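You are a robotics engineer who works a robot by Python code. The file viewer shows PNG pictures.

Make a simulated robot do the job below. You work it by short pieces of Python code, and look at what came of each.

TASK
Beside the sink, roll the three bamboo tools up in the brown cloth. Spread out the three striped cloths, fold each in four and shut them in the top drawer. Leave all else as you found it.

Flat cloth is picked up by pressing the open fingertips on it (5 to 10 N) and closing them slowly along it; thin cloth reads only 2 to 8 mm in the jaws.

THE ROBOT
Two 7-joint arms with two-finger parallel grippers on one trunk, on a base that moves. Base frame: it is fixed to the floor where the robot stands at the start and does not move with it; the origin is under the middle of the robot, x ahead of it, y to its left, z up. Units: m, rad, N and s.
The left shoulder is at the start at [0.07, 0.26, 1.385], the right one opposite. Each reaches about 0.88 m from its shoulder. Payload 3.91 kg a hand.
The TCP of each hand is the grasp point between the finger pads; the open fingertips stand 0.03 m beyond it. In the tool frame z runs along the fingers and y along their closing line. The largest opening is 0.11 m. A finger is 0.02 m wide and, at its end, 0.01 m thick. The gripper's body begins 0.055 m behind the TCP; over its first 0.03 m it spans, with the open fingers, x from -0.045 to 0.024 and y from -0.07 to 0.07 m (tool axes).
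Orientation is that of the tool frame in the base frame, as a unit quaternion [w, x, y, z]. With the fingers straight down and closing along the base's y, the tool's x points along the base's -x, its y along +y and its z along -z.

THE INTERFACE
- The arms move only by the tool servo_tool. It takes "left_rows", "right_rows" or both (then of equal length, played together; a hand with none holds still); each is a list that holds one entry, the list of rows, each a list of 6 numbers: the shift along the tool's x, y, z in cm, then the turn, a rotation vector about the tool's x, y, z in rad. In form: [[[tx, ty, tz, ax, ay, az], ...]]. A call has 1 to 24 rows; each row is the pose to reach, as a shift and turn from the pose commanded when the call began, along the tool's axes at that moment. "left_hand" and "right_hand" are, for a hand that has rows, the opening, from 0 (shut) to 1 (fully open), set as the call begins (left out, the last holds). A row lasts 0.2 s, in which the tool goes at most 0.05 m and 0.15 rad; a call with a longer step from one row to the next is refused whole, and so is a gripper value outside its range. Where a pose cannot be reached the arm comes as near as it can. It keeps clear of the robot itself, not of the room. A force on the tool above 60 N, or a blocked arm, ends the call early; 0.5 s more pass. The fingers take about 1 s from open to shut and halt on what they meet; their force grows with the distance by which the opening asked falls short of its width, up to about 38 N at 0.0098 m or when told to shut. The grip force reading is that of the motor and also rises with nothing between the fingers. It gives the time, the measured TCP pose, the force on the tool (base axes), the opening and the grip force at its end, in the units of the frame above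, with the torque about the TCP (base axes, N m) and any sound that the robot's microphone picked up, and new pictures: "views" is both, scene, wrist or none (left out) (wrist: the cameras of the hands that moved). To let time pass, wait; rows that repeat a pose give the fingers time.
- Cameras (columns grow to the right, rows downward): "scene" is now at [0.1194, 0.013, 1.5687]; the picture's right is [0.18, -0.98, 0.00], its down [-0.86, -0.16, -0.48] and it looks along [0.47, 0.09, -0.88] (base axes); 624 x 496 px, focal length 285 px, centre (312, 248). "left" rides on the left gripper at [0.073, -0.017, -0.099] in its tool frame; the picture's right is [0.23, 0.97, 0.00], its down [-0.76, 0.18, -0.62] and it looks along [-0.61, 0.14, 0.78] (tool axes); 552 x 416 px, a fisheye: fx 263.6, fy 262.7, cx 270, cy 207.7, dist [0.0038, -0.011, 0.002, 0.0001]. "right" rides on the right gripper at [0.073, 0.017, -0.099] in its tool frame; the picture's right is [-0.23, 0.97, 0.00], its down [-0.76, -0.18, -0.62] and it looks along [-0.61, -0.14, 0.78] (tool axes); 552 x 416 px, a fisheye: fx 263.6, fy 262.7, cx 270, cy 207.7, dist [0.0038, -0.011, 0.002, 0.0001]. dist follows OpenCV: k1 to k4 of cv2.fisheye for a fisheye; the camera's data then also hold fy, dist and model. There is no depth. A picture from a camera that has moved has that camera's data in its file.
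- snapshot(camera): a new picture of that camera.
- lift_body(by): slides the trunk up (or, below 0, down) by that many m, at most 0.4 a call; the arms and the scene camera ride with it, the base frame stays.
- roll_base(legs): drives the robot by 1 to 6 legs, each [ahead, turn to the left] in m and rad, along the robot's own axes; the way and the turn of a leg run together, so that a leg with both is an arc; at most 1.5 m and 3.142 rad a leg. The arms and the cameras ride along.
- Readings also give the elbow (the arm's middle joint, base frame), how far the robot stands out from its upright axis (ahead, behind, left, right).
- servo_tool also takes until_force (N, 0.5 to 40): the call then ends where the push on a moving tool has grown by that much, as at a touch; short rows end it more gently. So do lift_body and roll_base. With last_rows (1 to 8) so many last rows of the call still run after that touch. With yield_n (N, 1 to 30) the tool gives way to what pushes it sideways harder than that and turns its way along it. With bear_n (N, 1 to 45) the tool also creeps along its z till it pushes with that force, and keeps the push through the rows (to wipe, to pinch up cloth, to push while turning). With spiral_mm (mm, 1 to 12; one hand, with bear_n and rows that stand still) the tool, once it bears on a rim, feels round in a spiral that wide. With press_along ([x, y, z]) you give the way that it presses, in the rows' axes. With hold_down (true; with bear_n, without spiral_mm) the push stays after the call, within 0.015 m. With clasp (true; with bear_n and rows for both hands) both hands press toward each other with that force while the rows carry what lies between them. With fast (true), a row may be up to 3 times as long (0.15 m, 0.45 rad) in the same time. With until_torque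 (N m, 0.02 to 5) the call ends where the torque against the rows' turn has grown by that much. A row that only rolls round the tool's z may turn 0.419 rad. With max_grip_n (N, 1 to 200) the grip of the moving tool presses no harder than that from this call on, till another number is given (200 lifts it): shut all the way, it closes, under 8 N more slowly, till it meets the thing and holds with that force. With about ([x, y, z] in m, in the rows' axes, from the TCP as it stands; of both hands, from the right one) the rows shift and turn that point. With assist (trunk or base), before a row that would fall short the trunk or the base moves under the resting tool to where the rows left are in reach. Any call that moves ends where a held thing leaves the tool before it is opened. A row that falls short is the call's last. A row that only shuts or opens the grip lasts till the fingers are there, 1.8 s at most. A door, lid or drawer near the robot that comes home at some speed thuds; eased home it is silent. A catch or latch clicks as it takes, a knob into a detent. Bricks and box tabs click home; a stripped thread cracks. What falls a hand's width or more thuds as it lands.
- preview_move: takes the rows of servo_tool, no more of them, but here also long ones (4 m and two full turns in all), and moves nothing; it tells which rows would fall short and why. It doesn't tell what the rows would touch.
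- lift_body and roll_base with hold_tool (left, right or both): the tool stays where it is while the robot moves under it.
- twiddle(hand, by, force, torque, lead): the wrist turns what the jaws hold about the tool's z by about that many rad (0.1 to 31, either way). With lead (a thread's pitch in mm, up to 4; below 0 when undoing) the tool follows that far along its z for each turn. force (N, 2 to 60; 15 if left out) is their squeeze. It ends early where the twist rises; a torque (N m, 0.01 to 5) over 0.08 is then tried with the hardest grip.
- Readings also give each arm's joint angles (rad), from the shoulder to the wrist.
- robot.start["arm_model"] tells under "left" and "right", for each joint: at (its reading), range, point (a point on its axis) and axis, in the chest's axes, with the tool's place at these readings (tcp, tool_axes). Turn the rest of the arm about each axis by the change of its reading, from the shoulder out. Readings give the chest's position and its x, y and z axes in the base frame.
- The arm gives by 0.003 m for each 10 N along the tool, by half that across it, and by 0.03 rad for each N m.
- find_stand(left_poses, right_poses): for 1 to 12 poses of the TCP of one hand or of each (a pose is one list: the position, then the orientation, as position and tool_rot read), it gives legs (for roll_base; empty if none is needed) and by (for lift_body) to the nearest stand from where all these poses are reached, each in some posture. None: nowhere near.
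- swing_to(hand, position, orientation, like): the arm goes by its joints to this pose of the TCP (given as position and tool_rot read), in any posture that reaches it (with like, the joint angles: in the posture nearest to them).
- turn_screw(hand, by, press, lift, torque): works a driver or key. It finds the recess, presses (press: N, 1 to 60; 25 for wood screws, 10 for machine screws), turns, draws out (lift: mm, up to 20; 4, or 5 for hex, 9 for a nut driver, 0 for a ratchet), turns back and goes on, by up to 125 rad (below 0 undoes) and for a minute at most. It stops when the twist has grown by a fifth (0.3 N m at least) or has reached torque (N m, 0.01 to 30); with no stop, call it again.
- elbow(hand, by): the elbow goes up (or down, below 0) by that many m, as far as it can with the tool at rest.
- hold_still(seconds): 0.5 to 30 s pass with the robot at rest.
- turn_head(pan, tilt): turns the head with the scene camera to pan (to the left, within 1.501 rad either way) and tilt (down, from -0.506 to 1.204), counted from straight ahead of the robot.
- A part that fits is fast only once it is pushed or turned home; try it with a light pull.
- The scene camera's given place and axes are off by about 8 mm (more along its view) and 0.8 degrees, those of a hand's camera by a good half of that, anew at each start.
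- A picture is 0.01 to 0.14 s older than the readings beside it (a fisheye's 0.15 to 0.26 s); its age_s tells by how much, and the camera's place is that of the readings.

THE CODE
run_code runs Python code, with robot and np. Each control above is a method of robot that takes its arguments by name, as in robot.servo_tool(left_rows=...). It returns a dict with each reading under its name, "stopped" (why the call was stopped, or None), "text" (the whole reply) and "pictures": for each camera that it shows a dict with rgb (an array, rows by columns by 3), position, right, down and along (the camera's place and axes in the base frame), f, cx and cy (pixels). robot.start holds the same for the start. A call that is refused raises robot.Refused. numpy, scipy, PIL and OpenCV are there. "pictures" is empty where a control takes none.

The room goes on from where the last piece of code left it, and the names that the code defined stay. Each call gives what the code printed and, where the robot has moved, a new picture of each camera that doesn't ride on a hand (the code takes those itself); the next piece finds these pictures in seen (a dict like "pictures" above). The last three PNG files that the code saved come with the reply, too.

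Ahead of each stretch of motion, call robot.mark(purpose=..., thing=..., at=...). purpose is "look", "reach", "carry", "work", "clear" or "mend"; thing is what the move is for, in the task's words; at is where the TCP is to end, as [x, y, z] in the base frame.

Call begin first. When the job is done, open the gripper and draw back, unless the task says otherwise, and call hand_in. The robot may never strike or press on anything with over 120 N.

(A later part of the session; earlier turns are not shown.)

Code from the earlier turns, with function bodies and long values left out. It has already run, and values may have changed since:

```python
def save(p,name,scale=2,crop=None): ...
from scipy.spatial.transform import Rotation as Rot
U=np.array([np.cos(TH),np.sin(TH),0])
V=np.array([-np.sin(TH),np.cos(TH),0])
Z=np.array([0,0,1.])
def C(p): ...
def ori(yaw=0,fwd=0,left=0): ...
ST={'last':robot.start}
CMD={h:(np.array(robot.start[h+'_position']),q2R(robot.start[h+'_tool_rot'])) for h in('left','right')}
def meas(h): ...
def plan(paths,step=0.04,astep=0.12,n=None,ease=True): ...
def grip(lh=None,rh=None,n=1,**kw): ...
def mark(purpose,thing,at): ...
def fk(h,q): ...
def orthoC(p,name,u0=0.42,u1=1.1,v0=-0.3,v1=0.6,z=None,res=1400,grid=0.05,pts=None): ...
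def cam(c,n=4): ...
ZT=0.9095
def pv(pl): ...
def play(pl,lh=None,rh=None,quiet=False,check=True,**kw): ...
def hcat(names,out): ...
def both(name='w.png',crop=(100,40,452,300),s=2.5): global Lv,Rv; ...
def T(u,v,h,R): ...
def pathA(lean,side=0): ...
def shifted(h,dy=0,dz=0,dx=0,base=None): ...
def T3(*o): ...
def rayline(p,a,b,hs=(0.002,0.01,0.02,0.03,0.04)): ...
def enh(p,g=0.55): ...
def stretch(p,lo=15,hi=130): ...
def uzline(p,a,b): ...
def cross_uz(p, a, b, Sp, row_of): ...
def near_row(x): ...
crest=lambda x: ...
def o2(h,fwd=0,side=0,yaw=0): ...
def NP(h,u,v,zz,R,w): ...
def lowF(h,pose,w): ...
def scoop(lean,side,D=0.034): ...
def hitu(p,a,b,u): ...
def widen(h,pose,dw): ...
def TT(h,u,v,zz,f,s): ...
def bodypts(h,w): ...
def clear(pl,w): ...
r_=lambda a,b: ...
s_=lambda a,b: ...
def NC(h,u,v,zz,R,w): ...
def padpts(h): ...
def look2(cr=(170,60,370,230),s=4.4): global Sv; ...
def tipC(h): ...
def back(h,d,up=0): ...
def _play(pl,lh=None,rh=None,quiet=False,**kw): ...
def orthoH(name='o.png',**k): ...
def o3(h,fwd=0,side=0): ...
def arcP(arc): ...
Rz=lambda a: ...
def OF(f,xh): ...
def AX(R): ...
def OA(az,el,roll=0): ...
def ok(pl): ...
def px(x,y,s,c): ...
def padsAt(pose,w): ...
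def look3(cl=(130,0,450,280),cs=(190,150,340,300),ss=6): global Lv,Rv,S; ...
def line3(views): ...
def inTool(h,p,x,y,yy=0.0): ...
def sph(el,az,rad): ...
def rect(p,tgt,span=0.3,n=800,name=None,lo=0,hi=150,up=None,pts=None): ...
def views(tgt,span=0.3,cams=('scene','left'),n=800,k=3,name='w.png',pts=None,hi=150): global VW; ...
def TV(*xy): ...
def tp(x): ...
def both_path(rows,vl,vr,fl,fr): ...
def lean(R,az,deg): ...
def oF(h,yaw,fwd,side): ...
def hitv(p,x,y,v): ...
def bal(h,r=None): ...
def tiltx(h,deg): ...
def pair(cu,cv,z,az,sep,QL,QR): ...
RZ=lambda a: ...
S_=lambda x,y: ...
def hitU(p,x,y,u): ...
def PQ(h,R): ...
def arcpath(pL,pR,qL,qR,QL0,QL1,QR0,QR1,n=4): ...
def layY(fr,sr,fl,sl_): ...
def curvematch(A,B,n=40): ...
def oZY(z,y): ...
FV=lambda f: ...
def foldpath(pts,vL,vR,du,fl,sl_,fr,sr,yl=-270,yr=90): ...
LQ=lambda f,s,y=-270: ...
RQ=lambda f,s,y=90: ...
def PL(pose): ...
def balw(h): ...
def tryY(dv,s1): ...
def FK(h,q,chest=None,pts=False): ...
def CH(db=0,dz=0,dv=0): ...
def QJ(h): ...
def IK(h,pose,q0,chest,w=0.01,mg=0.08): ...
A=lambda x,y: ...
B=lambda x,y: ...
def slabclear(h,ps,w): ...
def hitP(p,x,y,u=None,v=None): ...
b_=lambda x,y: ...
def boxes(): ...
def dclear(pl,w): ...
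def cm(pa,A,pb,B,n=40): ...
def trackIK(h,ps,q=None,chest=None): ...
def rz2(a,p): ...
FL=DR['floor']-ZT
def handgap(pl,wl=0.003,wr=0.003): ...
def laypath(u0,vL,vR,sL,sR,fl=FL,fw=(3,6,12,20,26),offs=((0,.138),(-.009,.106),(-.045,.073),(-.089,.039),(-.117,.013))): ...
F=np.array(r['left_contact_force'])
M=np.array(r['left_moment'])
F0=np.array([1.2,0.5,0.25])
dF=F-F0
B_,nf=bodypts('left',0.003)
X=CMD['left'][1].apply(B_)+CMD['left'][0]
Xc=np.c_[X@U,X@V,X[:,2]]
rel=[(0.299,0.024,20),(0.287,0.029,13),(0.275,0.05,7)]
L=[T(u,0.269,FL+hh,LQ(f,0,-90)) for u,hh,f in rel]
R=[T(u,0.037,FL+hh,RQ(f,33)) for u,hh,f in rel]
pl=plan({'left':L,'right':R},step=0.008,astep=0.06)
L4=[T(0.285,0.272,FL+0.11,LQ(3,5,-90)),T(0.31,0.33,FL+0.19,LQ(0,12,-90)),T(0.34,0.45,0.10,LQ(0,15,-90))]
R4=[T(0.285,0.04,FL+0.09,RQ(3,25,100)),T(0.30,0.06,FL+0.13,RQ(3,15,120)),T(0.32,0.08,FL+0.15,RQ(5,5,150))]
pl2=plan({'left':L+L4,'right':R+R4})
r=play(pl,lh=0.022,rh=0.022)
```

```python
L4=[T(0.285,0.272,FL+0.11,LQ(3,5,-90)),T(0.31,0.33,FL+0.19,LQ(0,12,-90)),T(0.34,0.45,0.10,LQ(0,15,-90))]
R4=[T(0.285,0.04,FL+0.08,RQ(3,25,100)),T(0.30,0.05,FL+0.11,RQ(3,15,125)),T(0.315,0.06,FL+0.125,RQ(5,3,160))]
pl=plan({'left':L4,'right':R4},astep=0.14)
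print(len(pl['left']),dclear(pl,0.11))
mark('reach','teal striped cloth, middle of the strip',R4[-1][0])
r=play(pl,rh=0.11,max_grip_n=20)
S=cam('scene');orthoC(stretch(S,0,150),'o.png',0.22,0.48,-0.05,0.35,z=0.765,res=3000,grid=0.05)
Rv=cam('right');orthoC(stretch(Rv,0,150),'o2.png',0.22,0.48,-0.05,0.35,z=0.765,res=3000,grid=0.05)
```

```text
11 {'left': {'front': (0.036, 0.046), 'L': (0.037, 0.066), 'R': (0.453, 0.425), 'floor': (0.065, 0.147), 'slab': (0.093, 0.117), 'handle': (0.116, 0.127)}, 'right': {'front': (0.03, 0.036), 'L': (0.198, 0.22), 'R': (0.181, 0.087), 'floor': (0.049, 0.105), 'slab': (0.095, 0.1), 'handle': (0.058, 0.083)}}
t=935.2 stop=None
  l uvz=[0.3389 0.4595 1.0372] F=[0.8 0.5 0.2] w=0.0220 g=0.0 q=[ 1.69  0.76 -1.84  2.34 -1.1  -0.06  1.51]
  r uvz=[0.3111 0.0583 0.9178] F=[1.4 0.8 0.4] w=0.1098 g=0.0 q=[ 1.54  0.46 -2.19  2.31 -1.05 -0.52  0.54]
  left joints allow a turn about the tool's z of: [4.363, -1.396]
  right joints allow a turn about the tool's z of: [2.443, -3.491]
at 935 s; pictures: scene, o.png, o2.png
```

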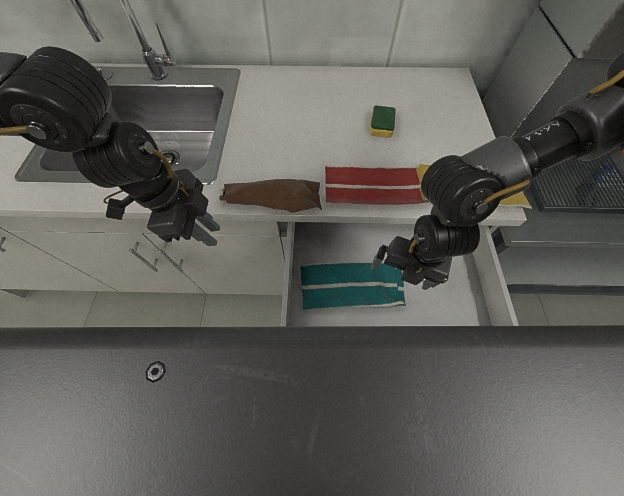

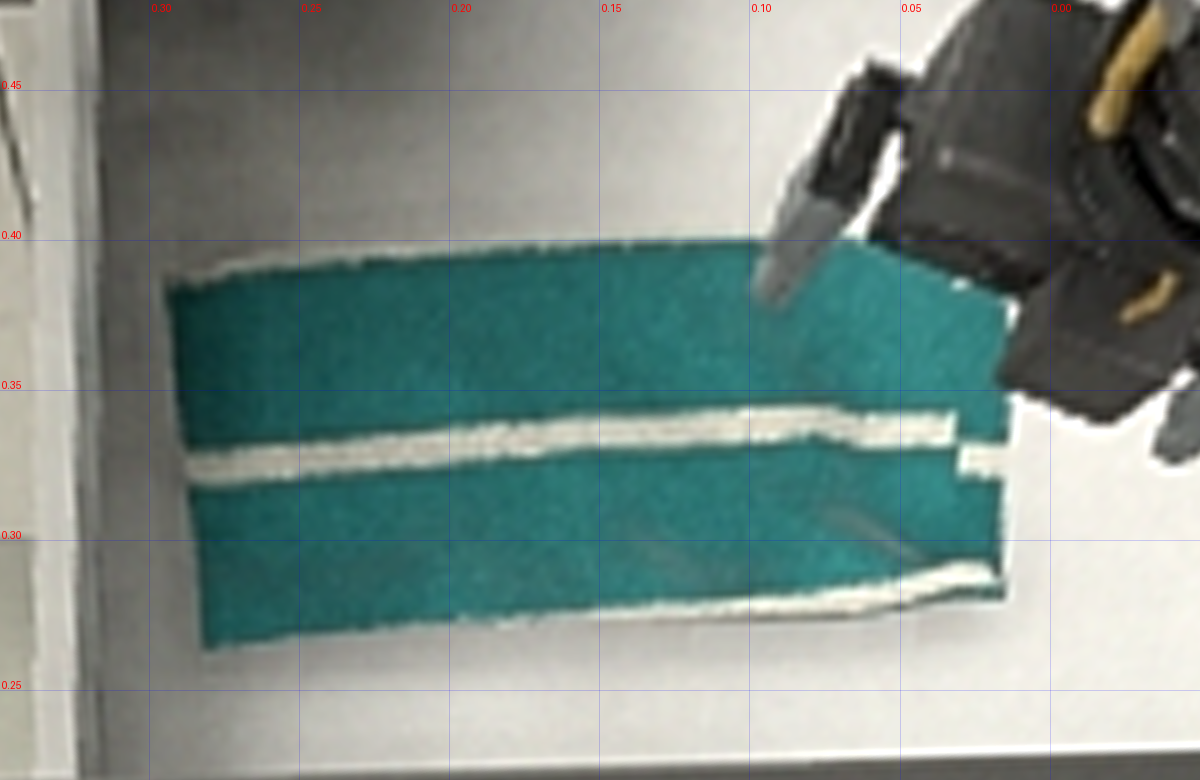

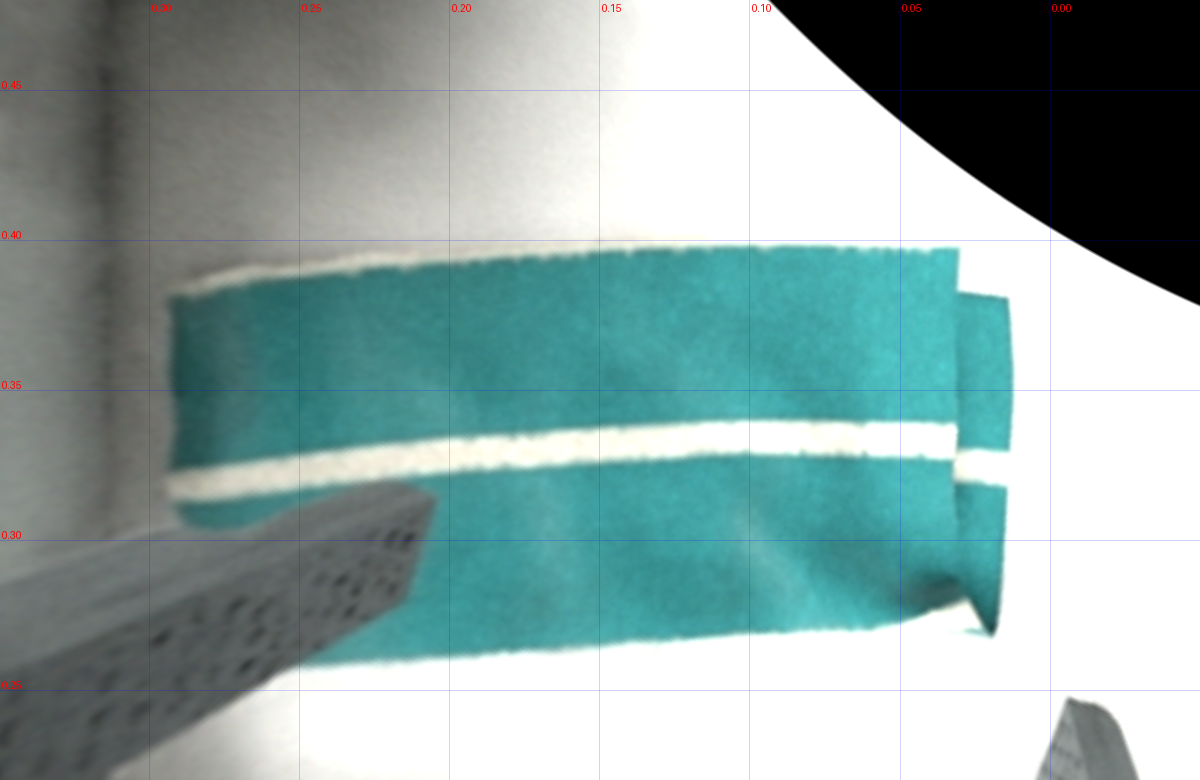

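```python
Qp=ori(183)*Rot.from_rotvec([np.radians(-1.05),0,0])
FL=0.765-ZT
pl=plan({'right':[T(0.332,0.135,FL+0.07,ori(178)),T(0.334,0.155,FL+0.016,Qp)]},step=0.03)
print(len(pl['right']),dclear(pl,0.11))
mark('reach','teal striped cloth, middle of the strip',T(0.334,0.155,FL,Qp)[0])
r=play(pl)
F0=np.array(r['right_contact_force']);M0=np.array(r['right_moment'])
r=play(plan({'right':[T(0.334,0.155,FL-0.006,Qp)]},n=8,ease=False),until_force=5)
ST['last']=robot.hold_still(seconds=0.5);r=ST['last']
print(F0,M0,r['right_contact_force'],r['right_moment'],bal('right'),tp(meas('right'))+[0,0,ZT],tipC('right')+[0,0,ZT])
```

```text
7 {'right': {'front': (0.12, 0.116), 'L': (0.085, 0.09), 'R': (0.203, 0.223), 'floor': (0.018, 0.103), 'slab': (0.108, 0.023), 'handle': (0.154, 0.148)}}
t=937.1 stop=None
  l uvz=[0.3387 0.4596 1.0374] F=[1.  0.6 0.2] w=0.0220 g=0.1 q=[ 1.7   0.76 -1.84  2.34 -1.11 -0.05  1.52]
  r uvz=[0.3325 0.155  0.8112] F=[1.4 0.9 0.7] w=0.1098 g=0.2 q=[ 1.34  0.13 -2.21  1.8  -0.99 -0.36  0.05]
  right joints allow a turn about the tool's z of: [3.142, -3.142]
t=938.7 stop=stopped in row 6 (right hand): the force on the tool changed by as much as was asked; the commanded pose now lies on the row's line, as far along as the tool got
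  l uvz=[0.3388 0.4598 1.0371] F=[0.6 0.4 0.1] w=0.0220 g=0.1 q=[ 1.7   0.76 -1.84  2.34 -1.11 -0.05  1.52]
  r uvz=[0.3323 0.1554 0.8013] F=[1.4 0.5 1.5] w=0.1098 g=0.0 q=[ 1.32  0.13 -2.21  1.77 -0.97 -0.37  0.02]
  right joints allow a turn about the tool's z of: [3.142, -3.142]
  stopped in row 6 (right hand): the force on the tool changed by as much as was asked; the commanded pose now lies on the row's line, as far along as the tool got
[1.3 1.1 0.7] [-0.15  0.2   0.01] [1.3, 0.8, 1.7] [-0.09, 0.2, 0.0] (1.7, 0.67) [0.3321 0.1546 0.7713] [0.3322 0.1546 0.7713]
at 939 s; pictures: scene
```

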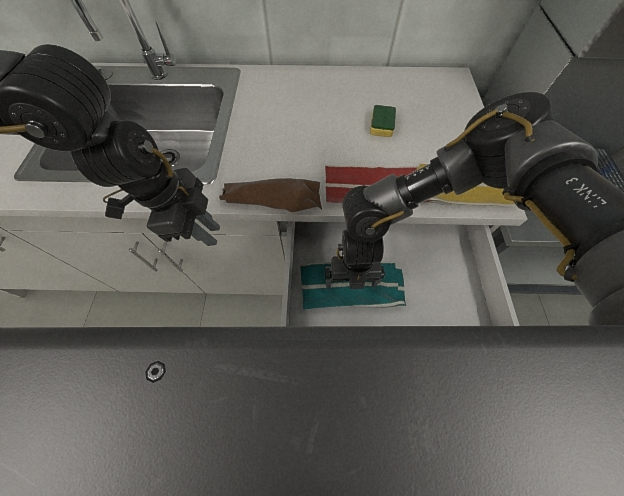

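```python
def press(h,dz,tilt=0):
    p,R=tiltx(h,tilt) if tilt else CMD[h]
    r=play({h:[(p-Z*dz,R)]*3},quiet=True,check=False);return r
def load(h,F0,M0,r=None):
    r=r or ST['last'];R=meas(h)[1];dF=np.array(r[h+'_contact_force'])-F0;dM=np.array(r[h+'_moment'])-M0
    F=R.inv().apply(dF);M=R.inv().apply(dM);y=(M[0]+0.03*F[1])/F[2]
    return dict(Fz=round(dF[2],1),bal=round(y/(r[h+'_grip_width']/2+.003),2),F=C(dF).round(1),w=r[h+'_grip_width'])
press('right',0.002,0.2)
print(load('right',F0,M0),tp(meas('right'))+[0,0,ZT],tipC('right')+[0,0,ZT],AX(CMD['right'][1])[1])
```

```text
{'Fz': 4.5, 'bal': -1.05, 'F': array([-0.3, -0.6,  4.5]), 'w': 0.1098} [0.3322 0.1546 0.7704] [0.3322 0.1546 0.7693] [ 0.05 -1.    0.02]
at 940 s; pictures: scene
```

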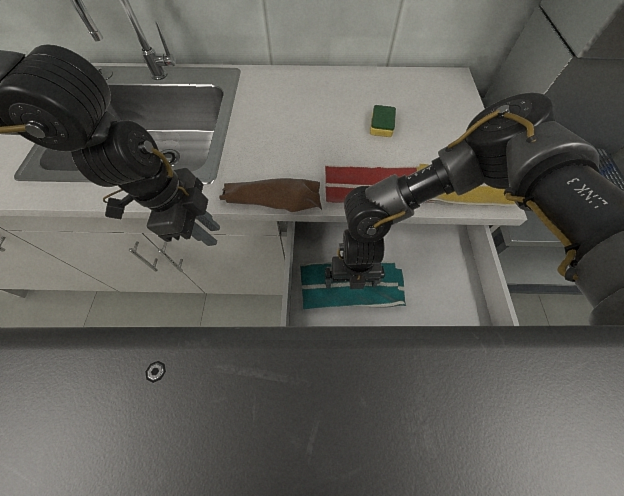

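```python
press('right',0.0008,0.8)
print(load('right',F0,M0),tp(meas('right'))+[0,0,ZT],tipC('right')+[0,0,ZT],CMD['right'][1].apply([0,1,0])[2],meas('right')[1].apply([0,1,0])[2])
```

```text
{'Fz': 4.1, 'bal': -0.36, 'F': array([-0. , -0.1,  4.1]), 'w': 0.1098} [0.3321 0.1547 0.7697] [0.3322 0.1546 0.7685] 0.008052371662467927 0.0016189153267310908
at 941 s; pictures: scene
```

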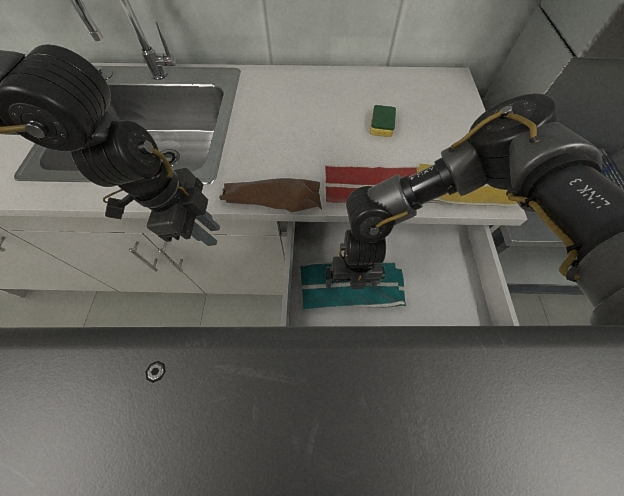

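```python
S0=cam('scene');R0v=cam('right')
press('right',0.0008,0.2);print(load('right',F0,M0))
mark('work','teal striped cloth, second fold',CMD['right'][0])
r=grip(rh=0.07,n=10,check=False,max_grip_n=7.5);print(load('right',F0,M0))
S=cam('scene');Rv=cam('right')
save(stretch(R0v,0,150),'a.png',1.6);save(stretch(Rv,0,150),'b.png',1.6);hcat(['a.png','b.png'],'w.png')
orthoC(stretch(S,0,150),'o.png',0.22,0.48,-0.05,0.35,z=0.768,res=3000,grid=0.05)
```

```text
{'Fz': 6.4, 'bal': -0.08, 'F': array([-0.4, -0.1,  6.4]), 'w': 0.1098}
t=946.3 stop=None
  l uvz=[0.3384 0.4598 1.0374] F=[0.6 0.9 0.3] w=0.0220 g=0.1 q=[ 1.7   0.76 -1.84  2.34 -1.11 -0.06  1.52]
  r uvz=[0.3325 0.1546 0.7996] F=[1.1 1.2 6.4] w=0.0699 g=0.7 q=[ 1.31  0.15 -2.21  1.78 -0.95 -0.38 -0.01]
  right joints allow a turn about the tool's z of: [3.142, -3.142]
{'Fz': 5.7, 'bal': 0.03, 'F': array([-0.4,  0.3,  5.7]), 'w': 0.0699}
at 946 s; pictures: scene, w.png, o.png
```

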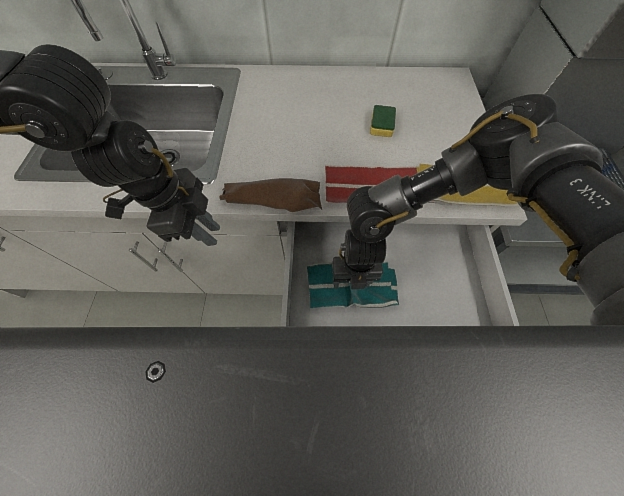

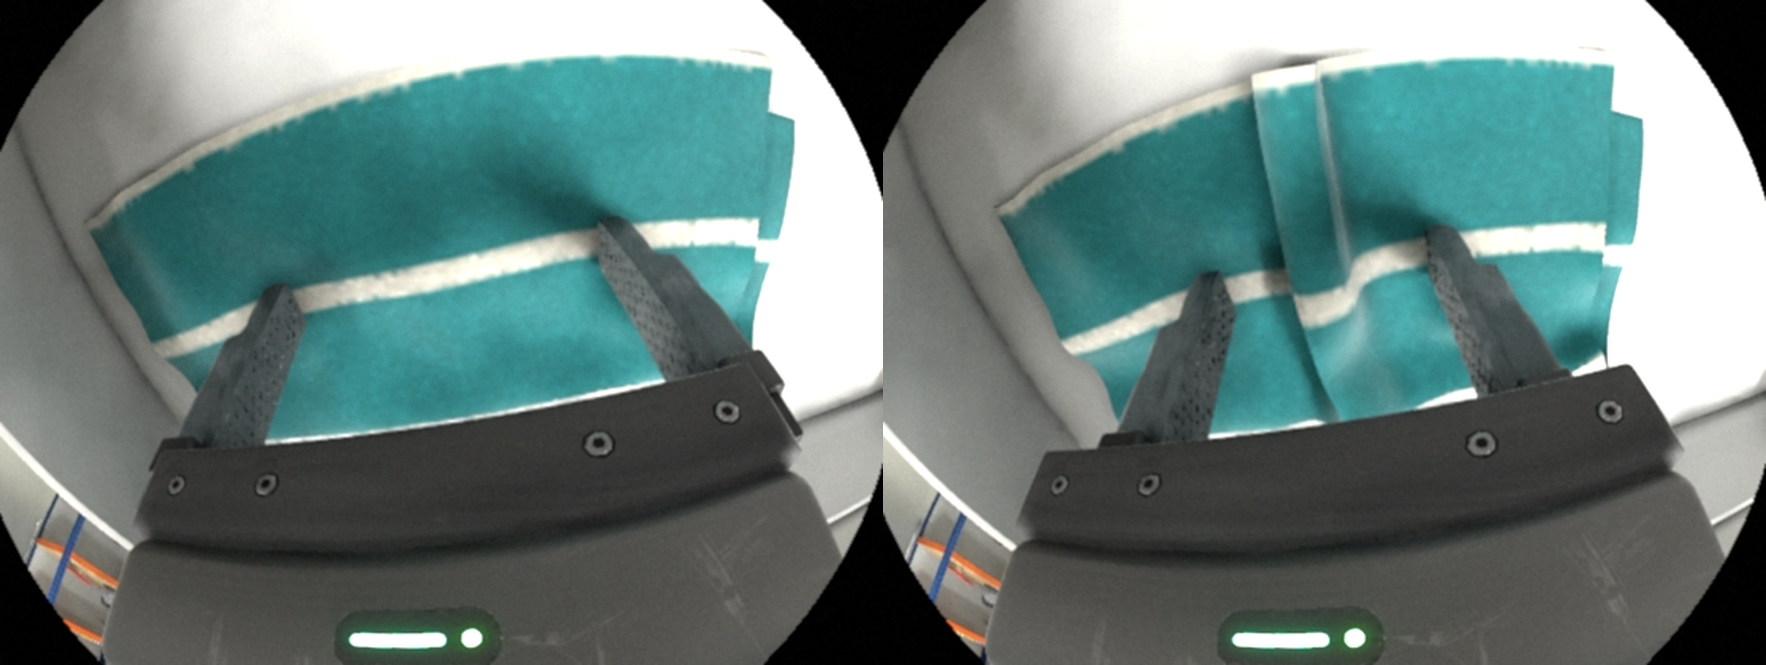

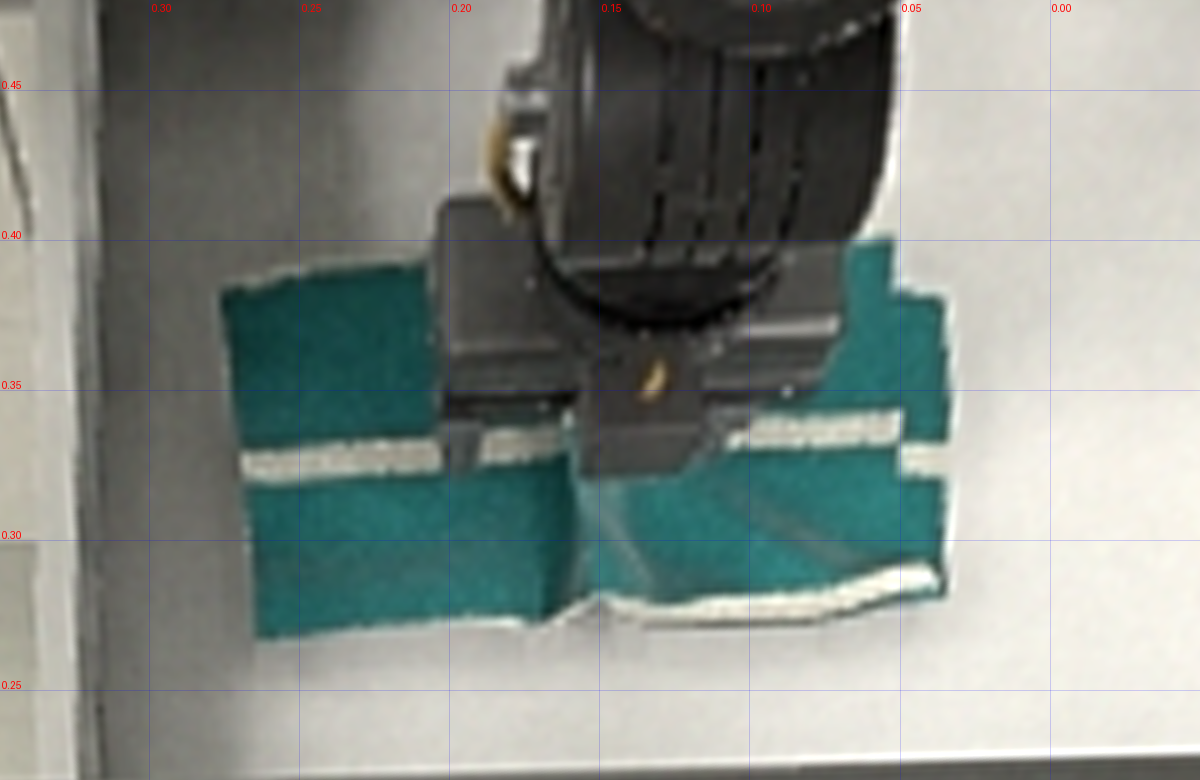

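```python
r=grip(rh=0.035,n=8,check=False,max_grip_n=7.5);print(load('right',F0,M0))
S=cam('scene');Rv=cam('right')
save(stretch(Rv,0,150),'b.png',3,(100,0,452,300))
orthoC(stretch(S,0,150),'o.png',0.22,0.48,-0.05,0.35,z=0.768,res=3000,grid=0.05)
```

```text
t=950.5 stop=None
  l uvz=[0.3384 0.4598 1.0374] F=[0.7 0.3 0.3] w=0.0220 g=0.0 q=[ 1.7   0.76 -1.84  2.34 -1.11 -0.06  1.52]
  r uvz=[0.3323 0.1546 0.7996] F=[1.1 1.3 6.6] w=0.0334 g=0.9 q=[ 1.31  0.15 -2.21  1.78 -0.95 -0.38 -0.01]
  right joints allow a turn about the tool's z of: [3.142, -3.142]
{'Fz': 5.9, 'bal': 0.33, 'F': array([-0.4,  0.4,  5.9]), 'w': 0.0334}
at 951 s; pictures: scene, b.png, o.png
```

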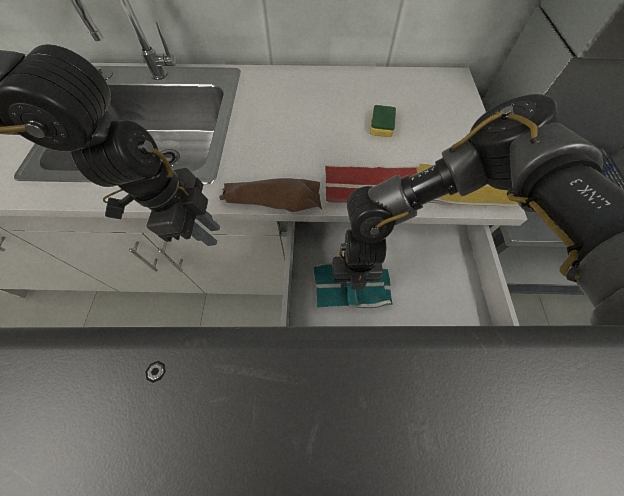

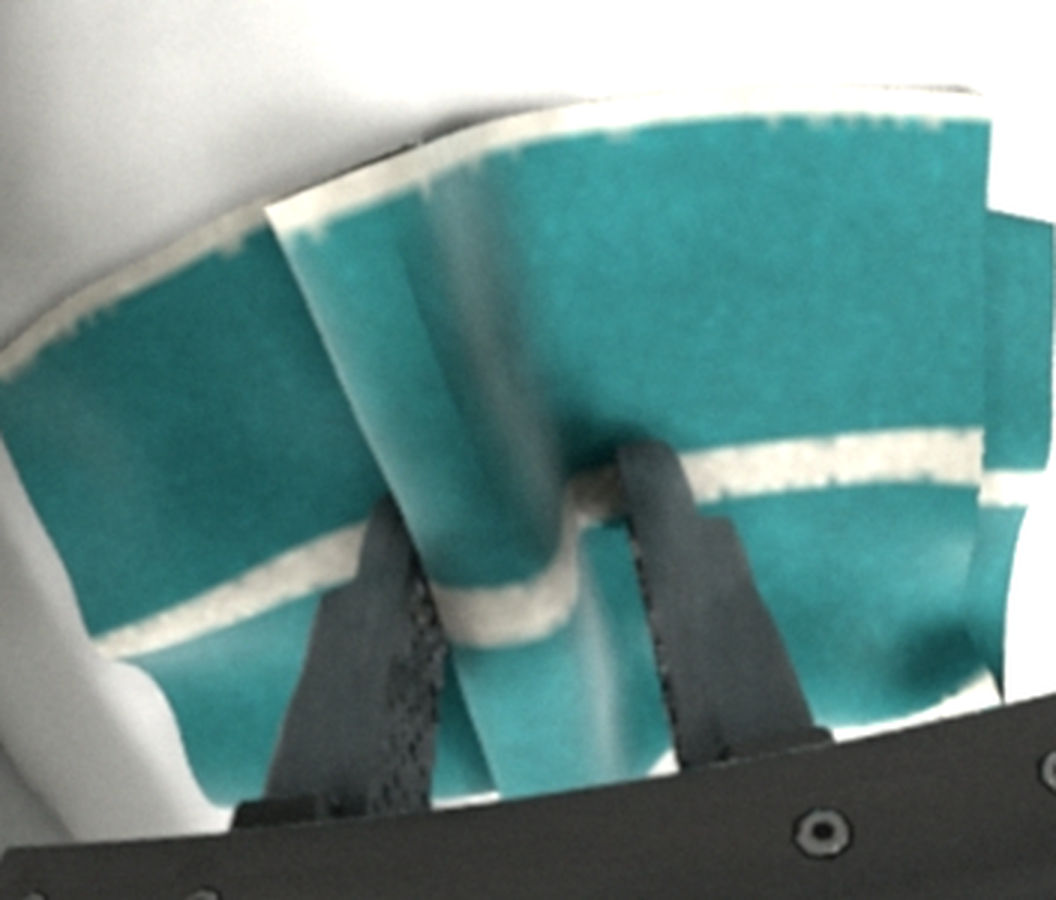

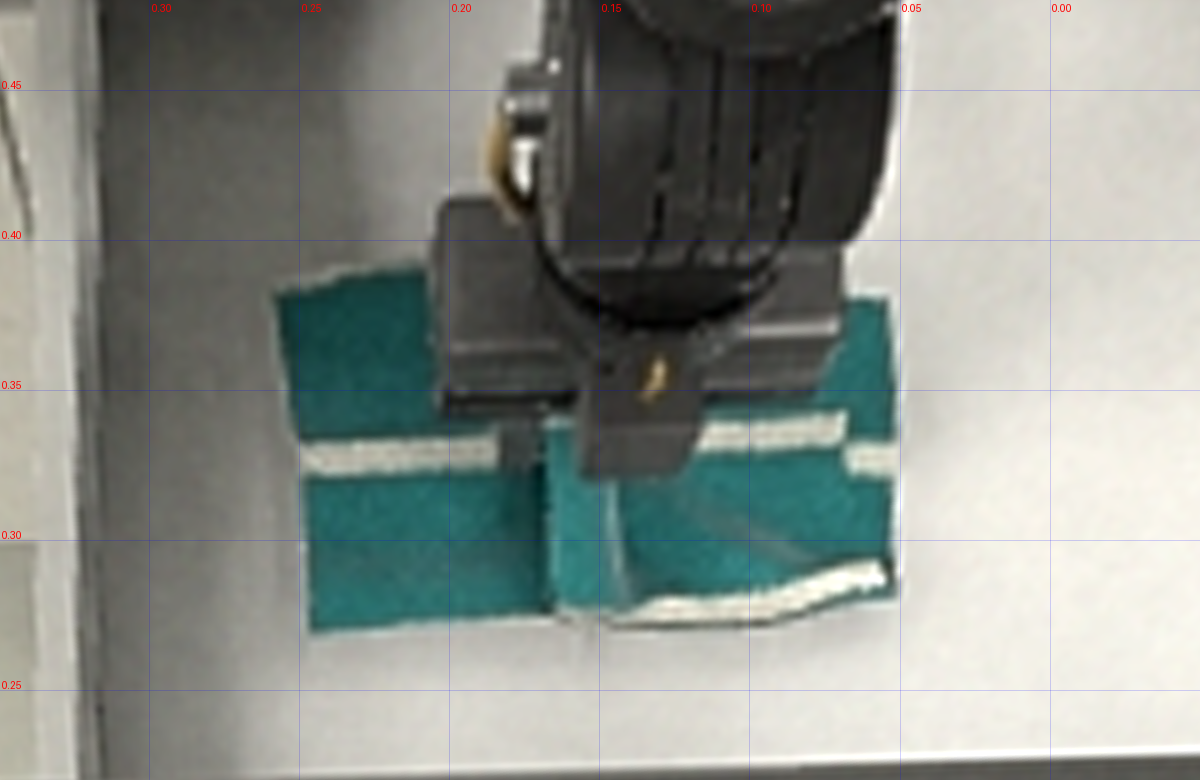

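```python
r=grip(rh=0.0,n=10,check=False,max_grip_n=7.5);print(load('right',F0,M0))
S=cam('scene');Rv=cam('right')
save(stretch(Rv,0,150),'b.png',3,(100,0,452,300))
orthoC(stretch(S,0,150),'o.png',0.22,0.48,-0.05,0.35,z=0.768,res=3000,grid=0.05)
```

```text
t=954.3 stop=None
  l uvz=[0.3384 0.4598 1.0374] F=[0.9 0.5 0.2] w=0.0220 g=0.1 q=[ 1.7   0.76 -1.84  2.34 -1.11 -0.06  1.52]
  r uvz=[0.3324 0.1549 0.7996] F=[1.  1.4 6.5] w=0.0144 g=7.8 q=[ 1.31  0.15 -2.21  1.78 -0.95 -0.39 -0.01]
  right joints allow a turn about the tool's z of: [3.142, -3.142]
{'Fz': 5.8, 'bal': 0.15, 'F': array([-0.4,  0.5,  5.8]), 'w': 0.0144}
at 954 s; pictures: scene, b.png, o.png
```

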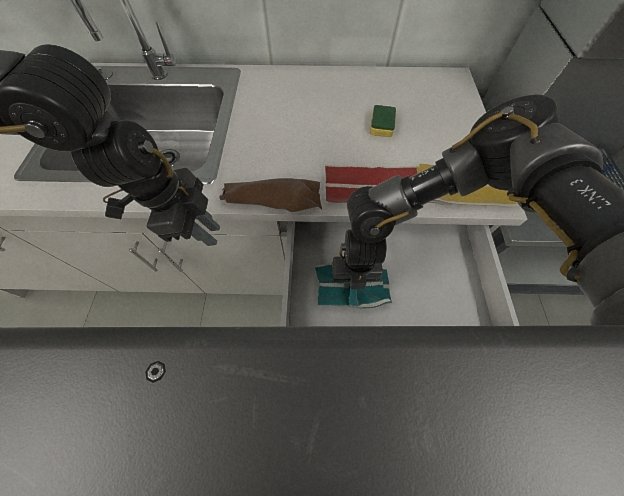

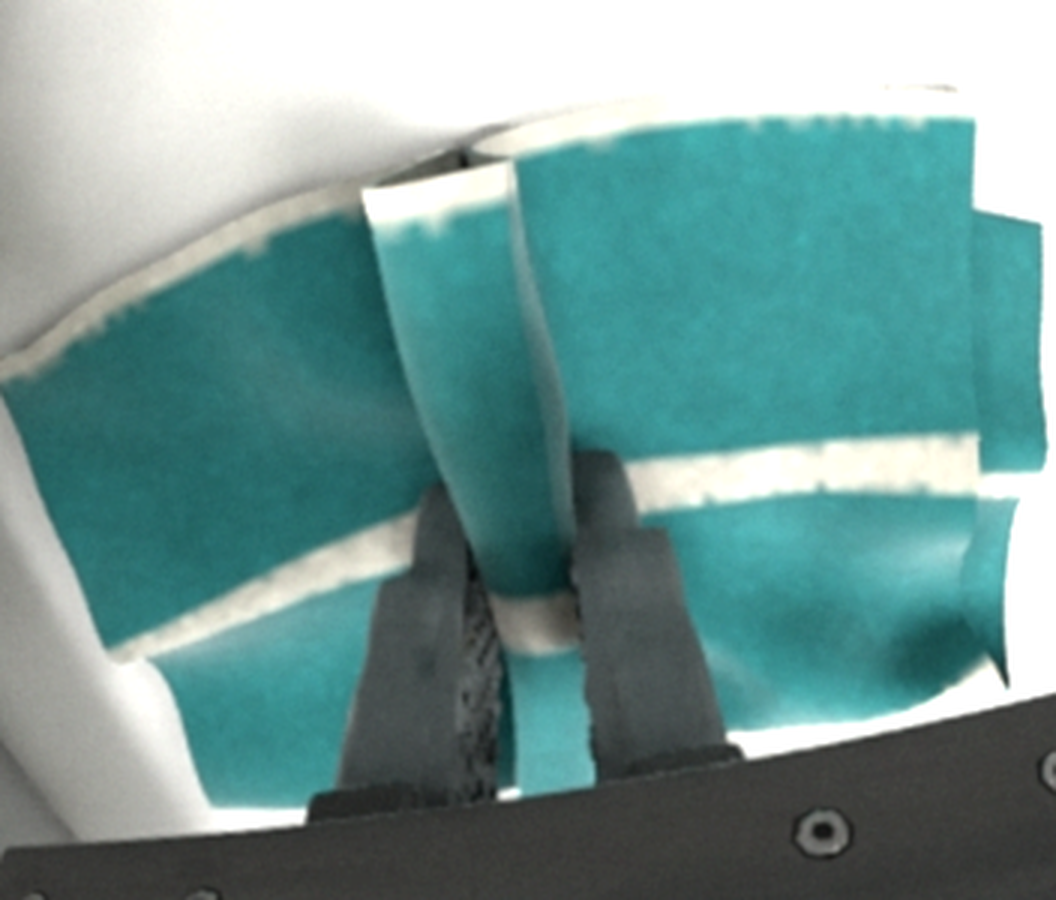

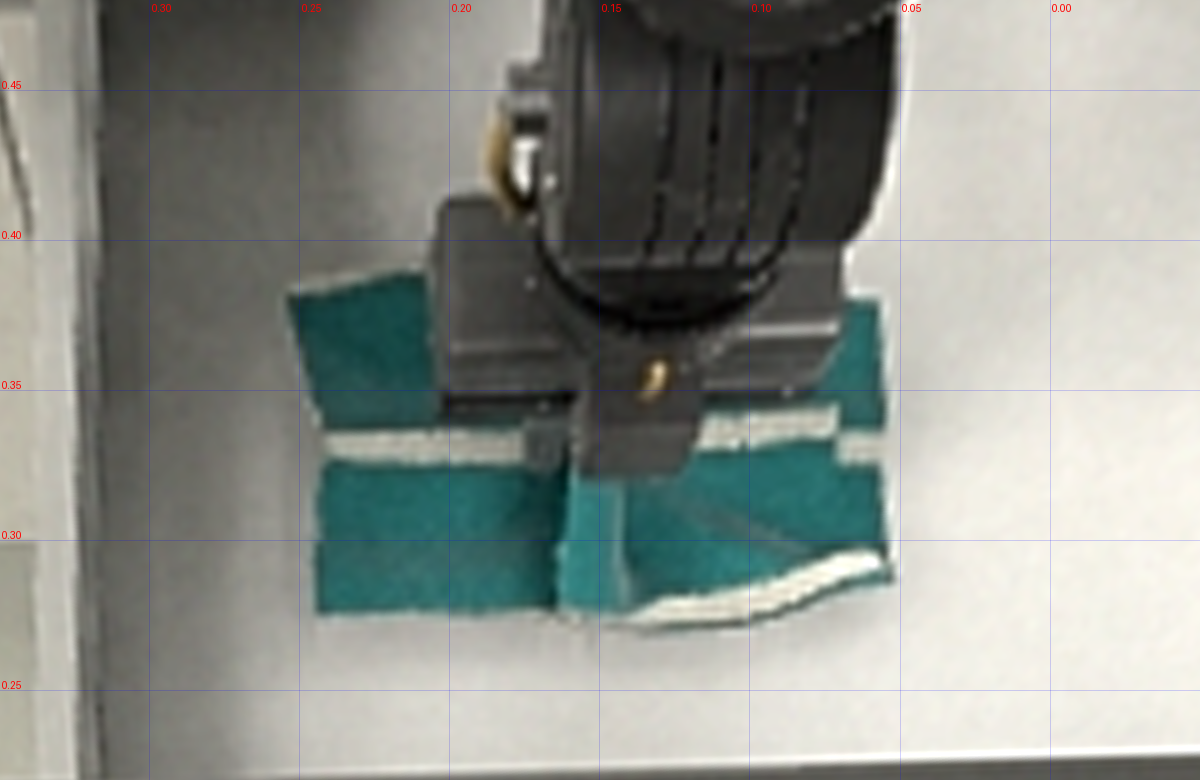

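```python
p,R_=CMD['right']
r=play({'right':[(p+Z*d,R_) for d in (0.0015,0.003,0.004,0.004,0.004,0.004)]},rh=0.0,check=False,max_grip_n=20);print(load('right',F0,M0))
Rv=cam('right');save(stretch(Rv,0,150),'b.png',3,(100,0,452,300))
```

```text
t=956.2 stop=None
  l uvz=[0.3387 0.4598 1.0373] F=[0.6 0.8 0.3] w=0.0220 g=0.1 q=[ 1.7   0.76 -1.84  2.34 -1.11 -0.05  1.52]
  r uvz=[0.3324 0.1545 0.8015] F=[1.3 1.2 1.9] w=0.0042 g=19.1 q=[ 1.31  0.15 -2.21  1.78 -0.96 -0.39  0.  ]
  right joints allow a turn about the tool's z of: [3.142, -3.142]
{'Fz': 1.2, 'bal': 4.2, 'F': array([-0.2,  0.3,  1.2]), 'w': 0.0042}
at 956 s; pictures: scene, b.png
```

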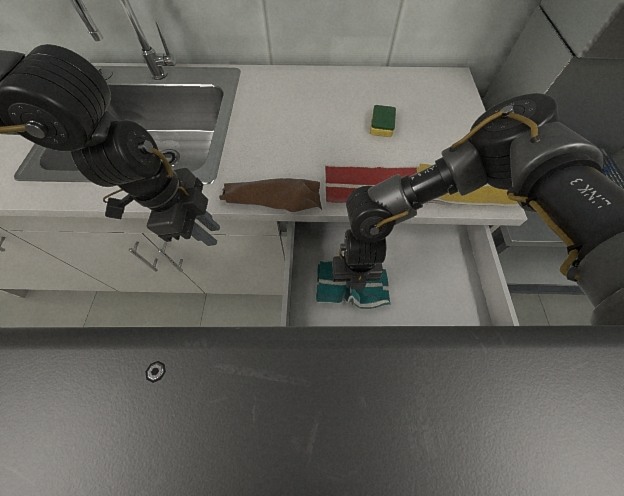

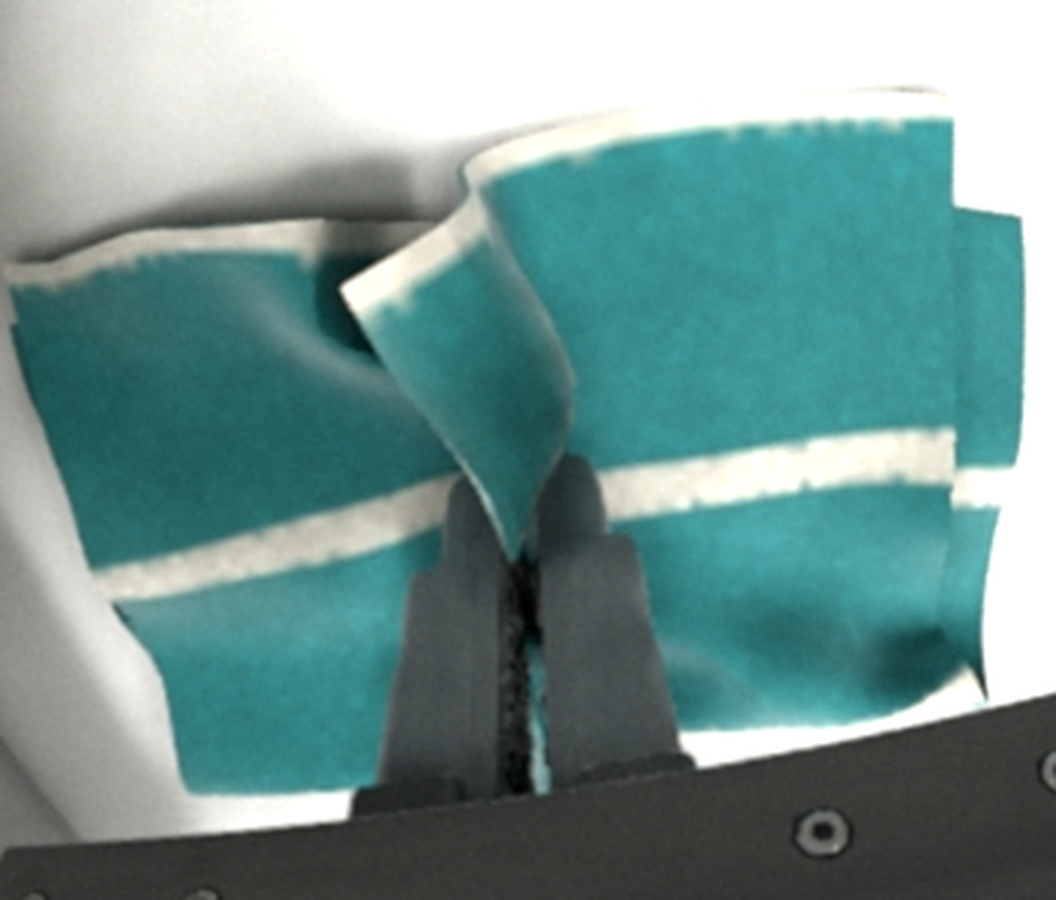

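```python
S=cam('scene');orthoC(stretch(S,0,150),'o0.png',0.24,0.44,0.0,0.31,z=0.768,res=2800,grid=0.05)
p,R_=CMD['right']
r=play(plan({'right':[(p+Z*0.035,R_)]},step=0.012),check=False)
S=cam('scene');Rv=cam('right')
save(stretch(Rv,0,150),'b.png',3,(100,0,452,300))
orthoC(stretch(S,0,150),'o1.png',0.24,0.44,0.0,0.31,z=0.768,res=2800,grid=0.05);hcat(['o0.png','o1.png'],'o.png')
```

```text
t=957.4 stop=None
  l uvz=[0.3387 0.4596 1.0373] F=[0.7 0.5 0.4] w=0.0220 g=0.1 q=[ 1.7   0.76 -1.84  2.34 -1.11 -0.05  1.52]
  r uvz=[0.3322 0.1538 0.8364] F=[1.4 1.  0.3] w=0.0042 g=18.5 q=[ 1.38  0.16 -2.17  1.88 -1.02 -0.36  0.08]
  right joints allow a turn about the tool's z of: [2.967, -3.142]
at 957 s; pictures: scene, b.png, o.png
```

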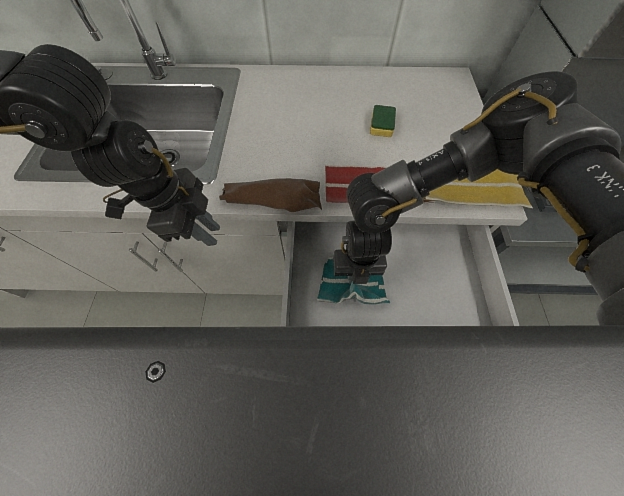

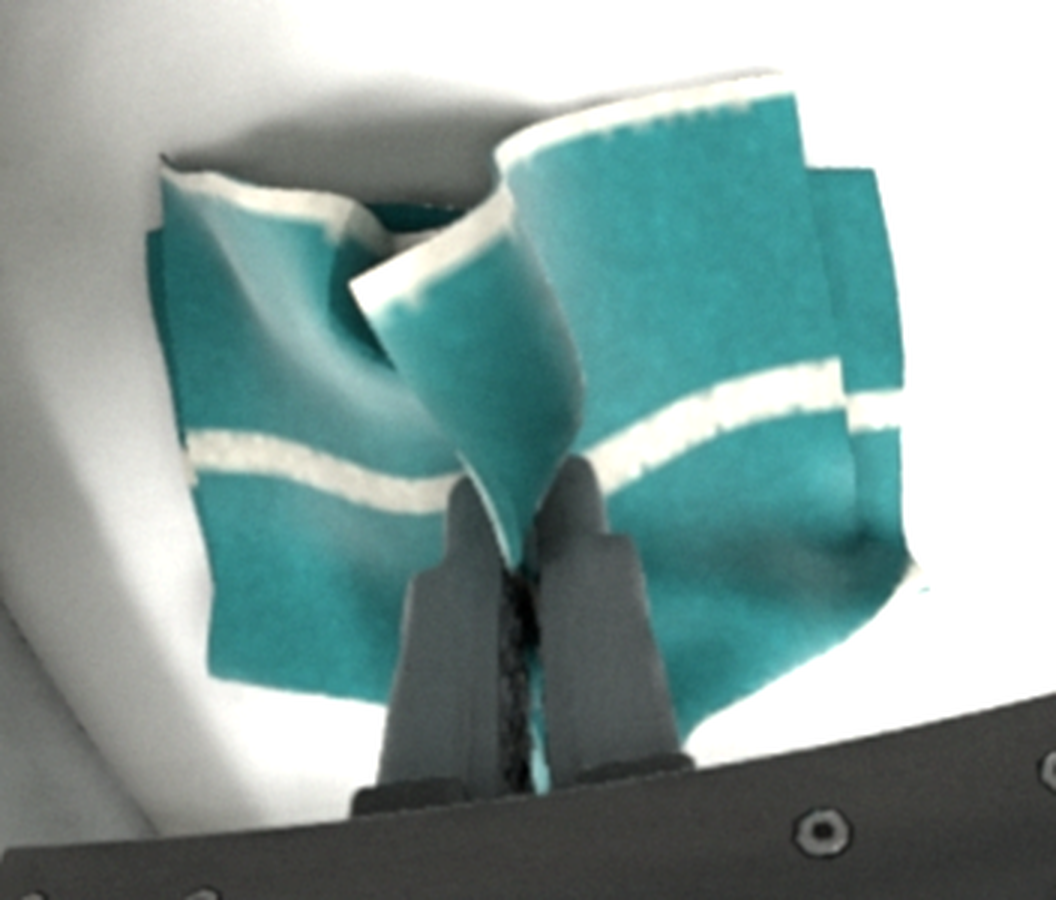

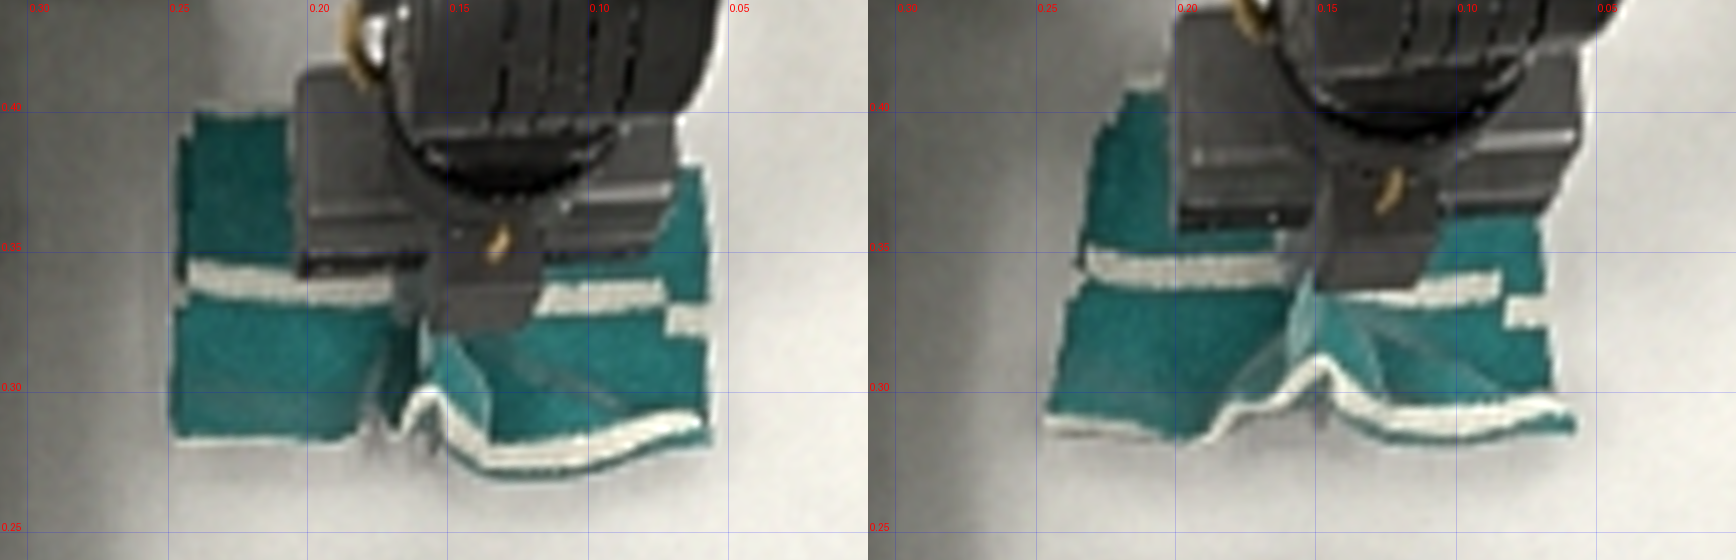

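```python
views((0.34,0.16,FL+0.03),0.22,cams=('scene','left'),n=880,k=6,hi=120)
```

```text
at 957 s; pictures: w.png
```

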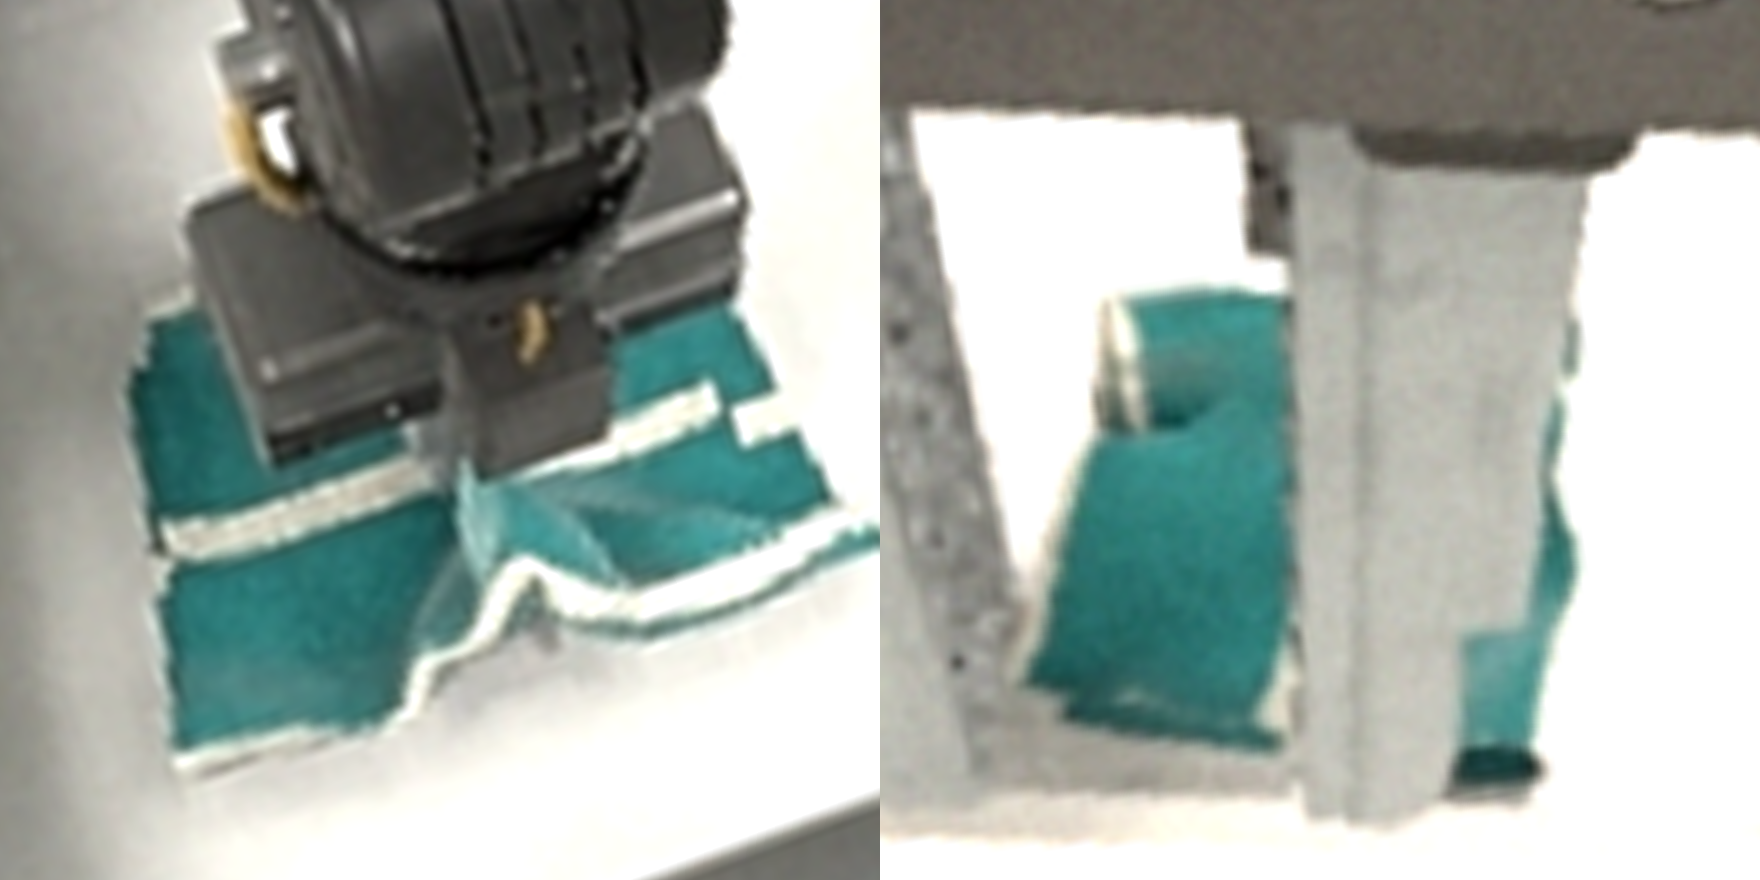

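```python
p,R_=CMD['right']
r=play(plan({'right':[(p+Z*0.03,R_)]},step=0.012),check=False,quiet=True);print(r['right_grip_width'])
Rv=cam('right');save(stretch(Rv,0,150),'b.png',3.5,(130,20,422,260))
views((0.34,0.16,FL+0.04),0.22,cams=('scene','left'),n=880,k=6,hi=120)
```

```text
0.0042
at 959 s; pictures: scene, b.png, w.png
```

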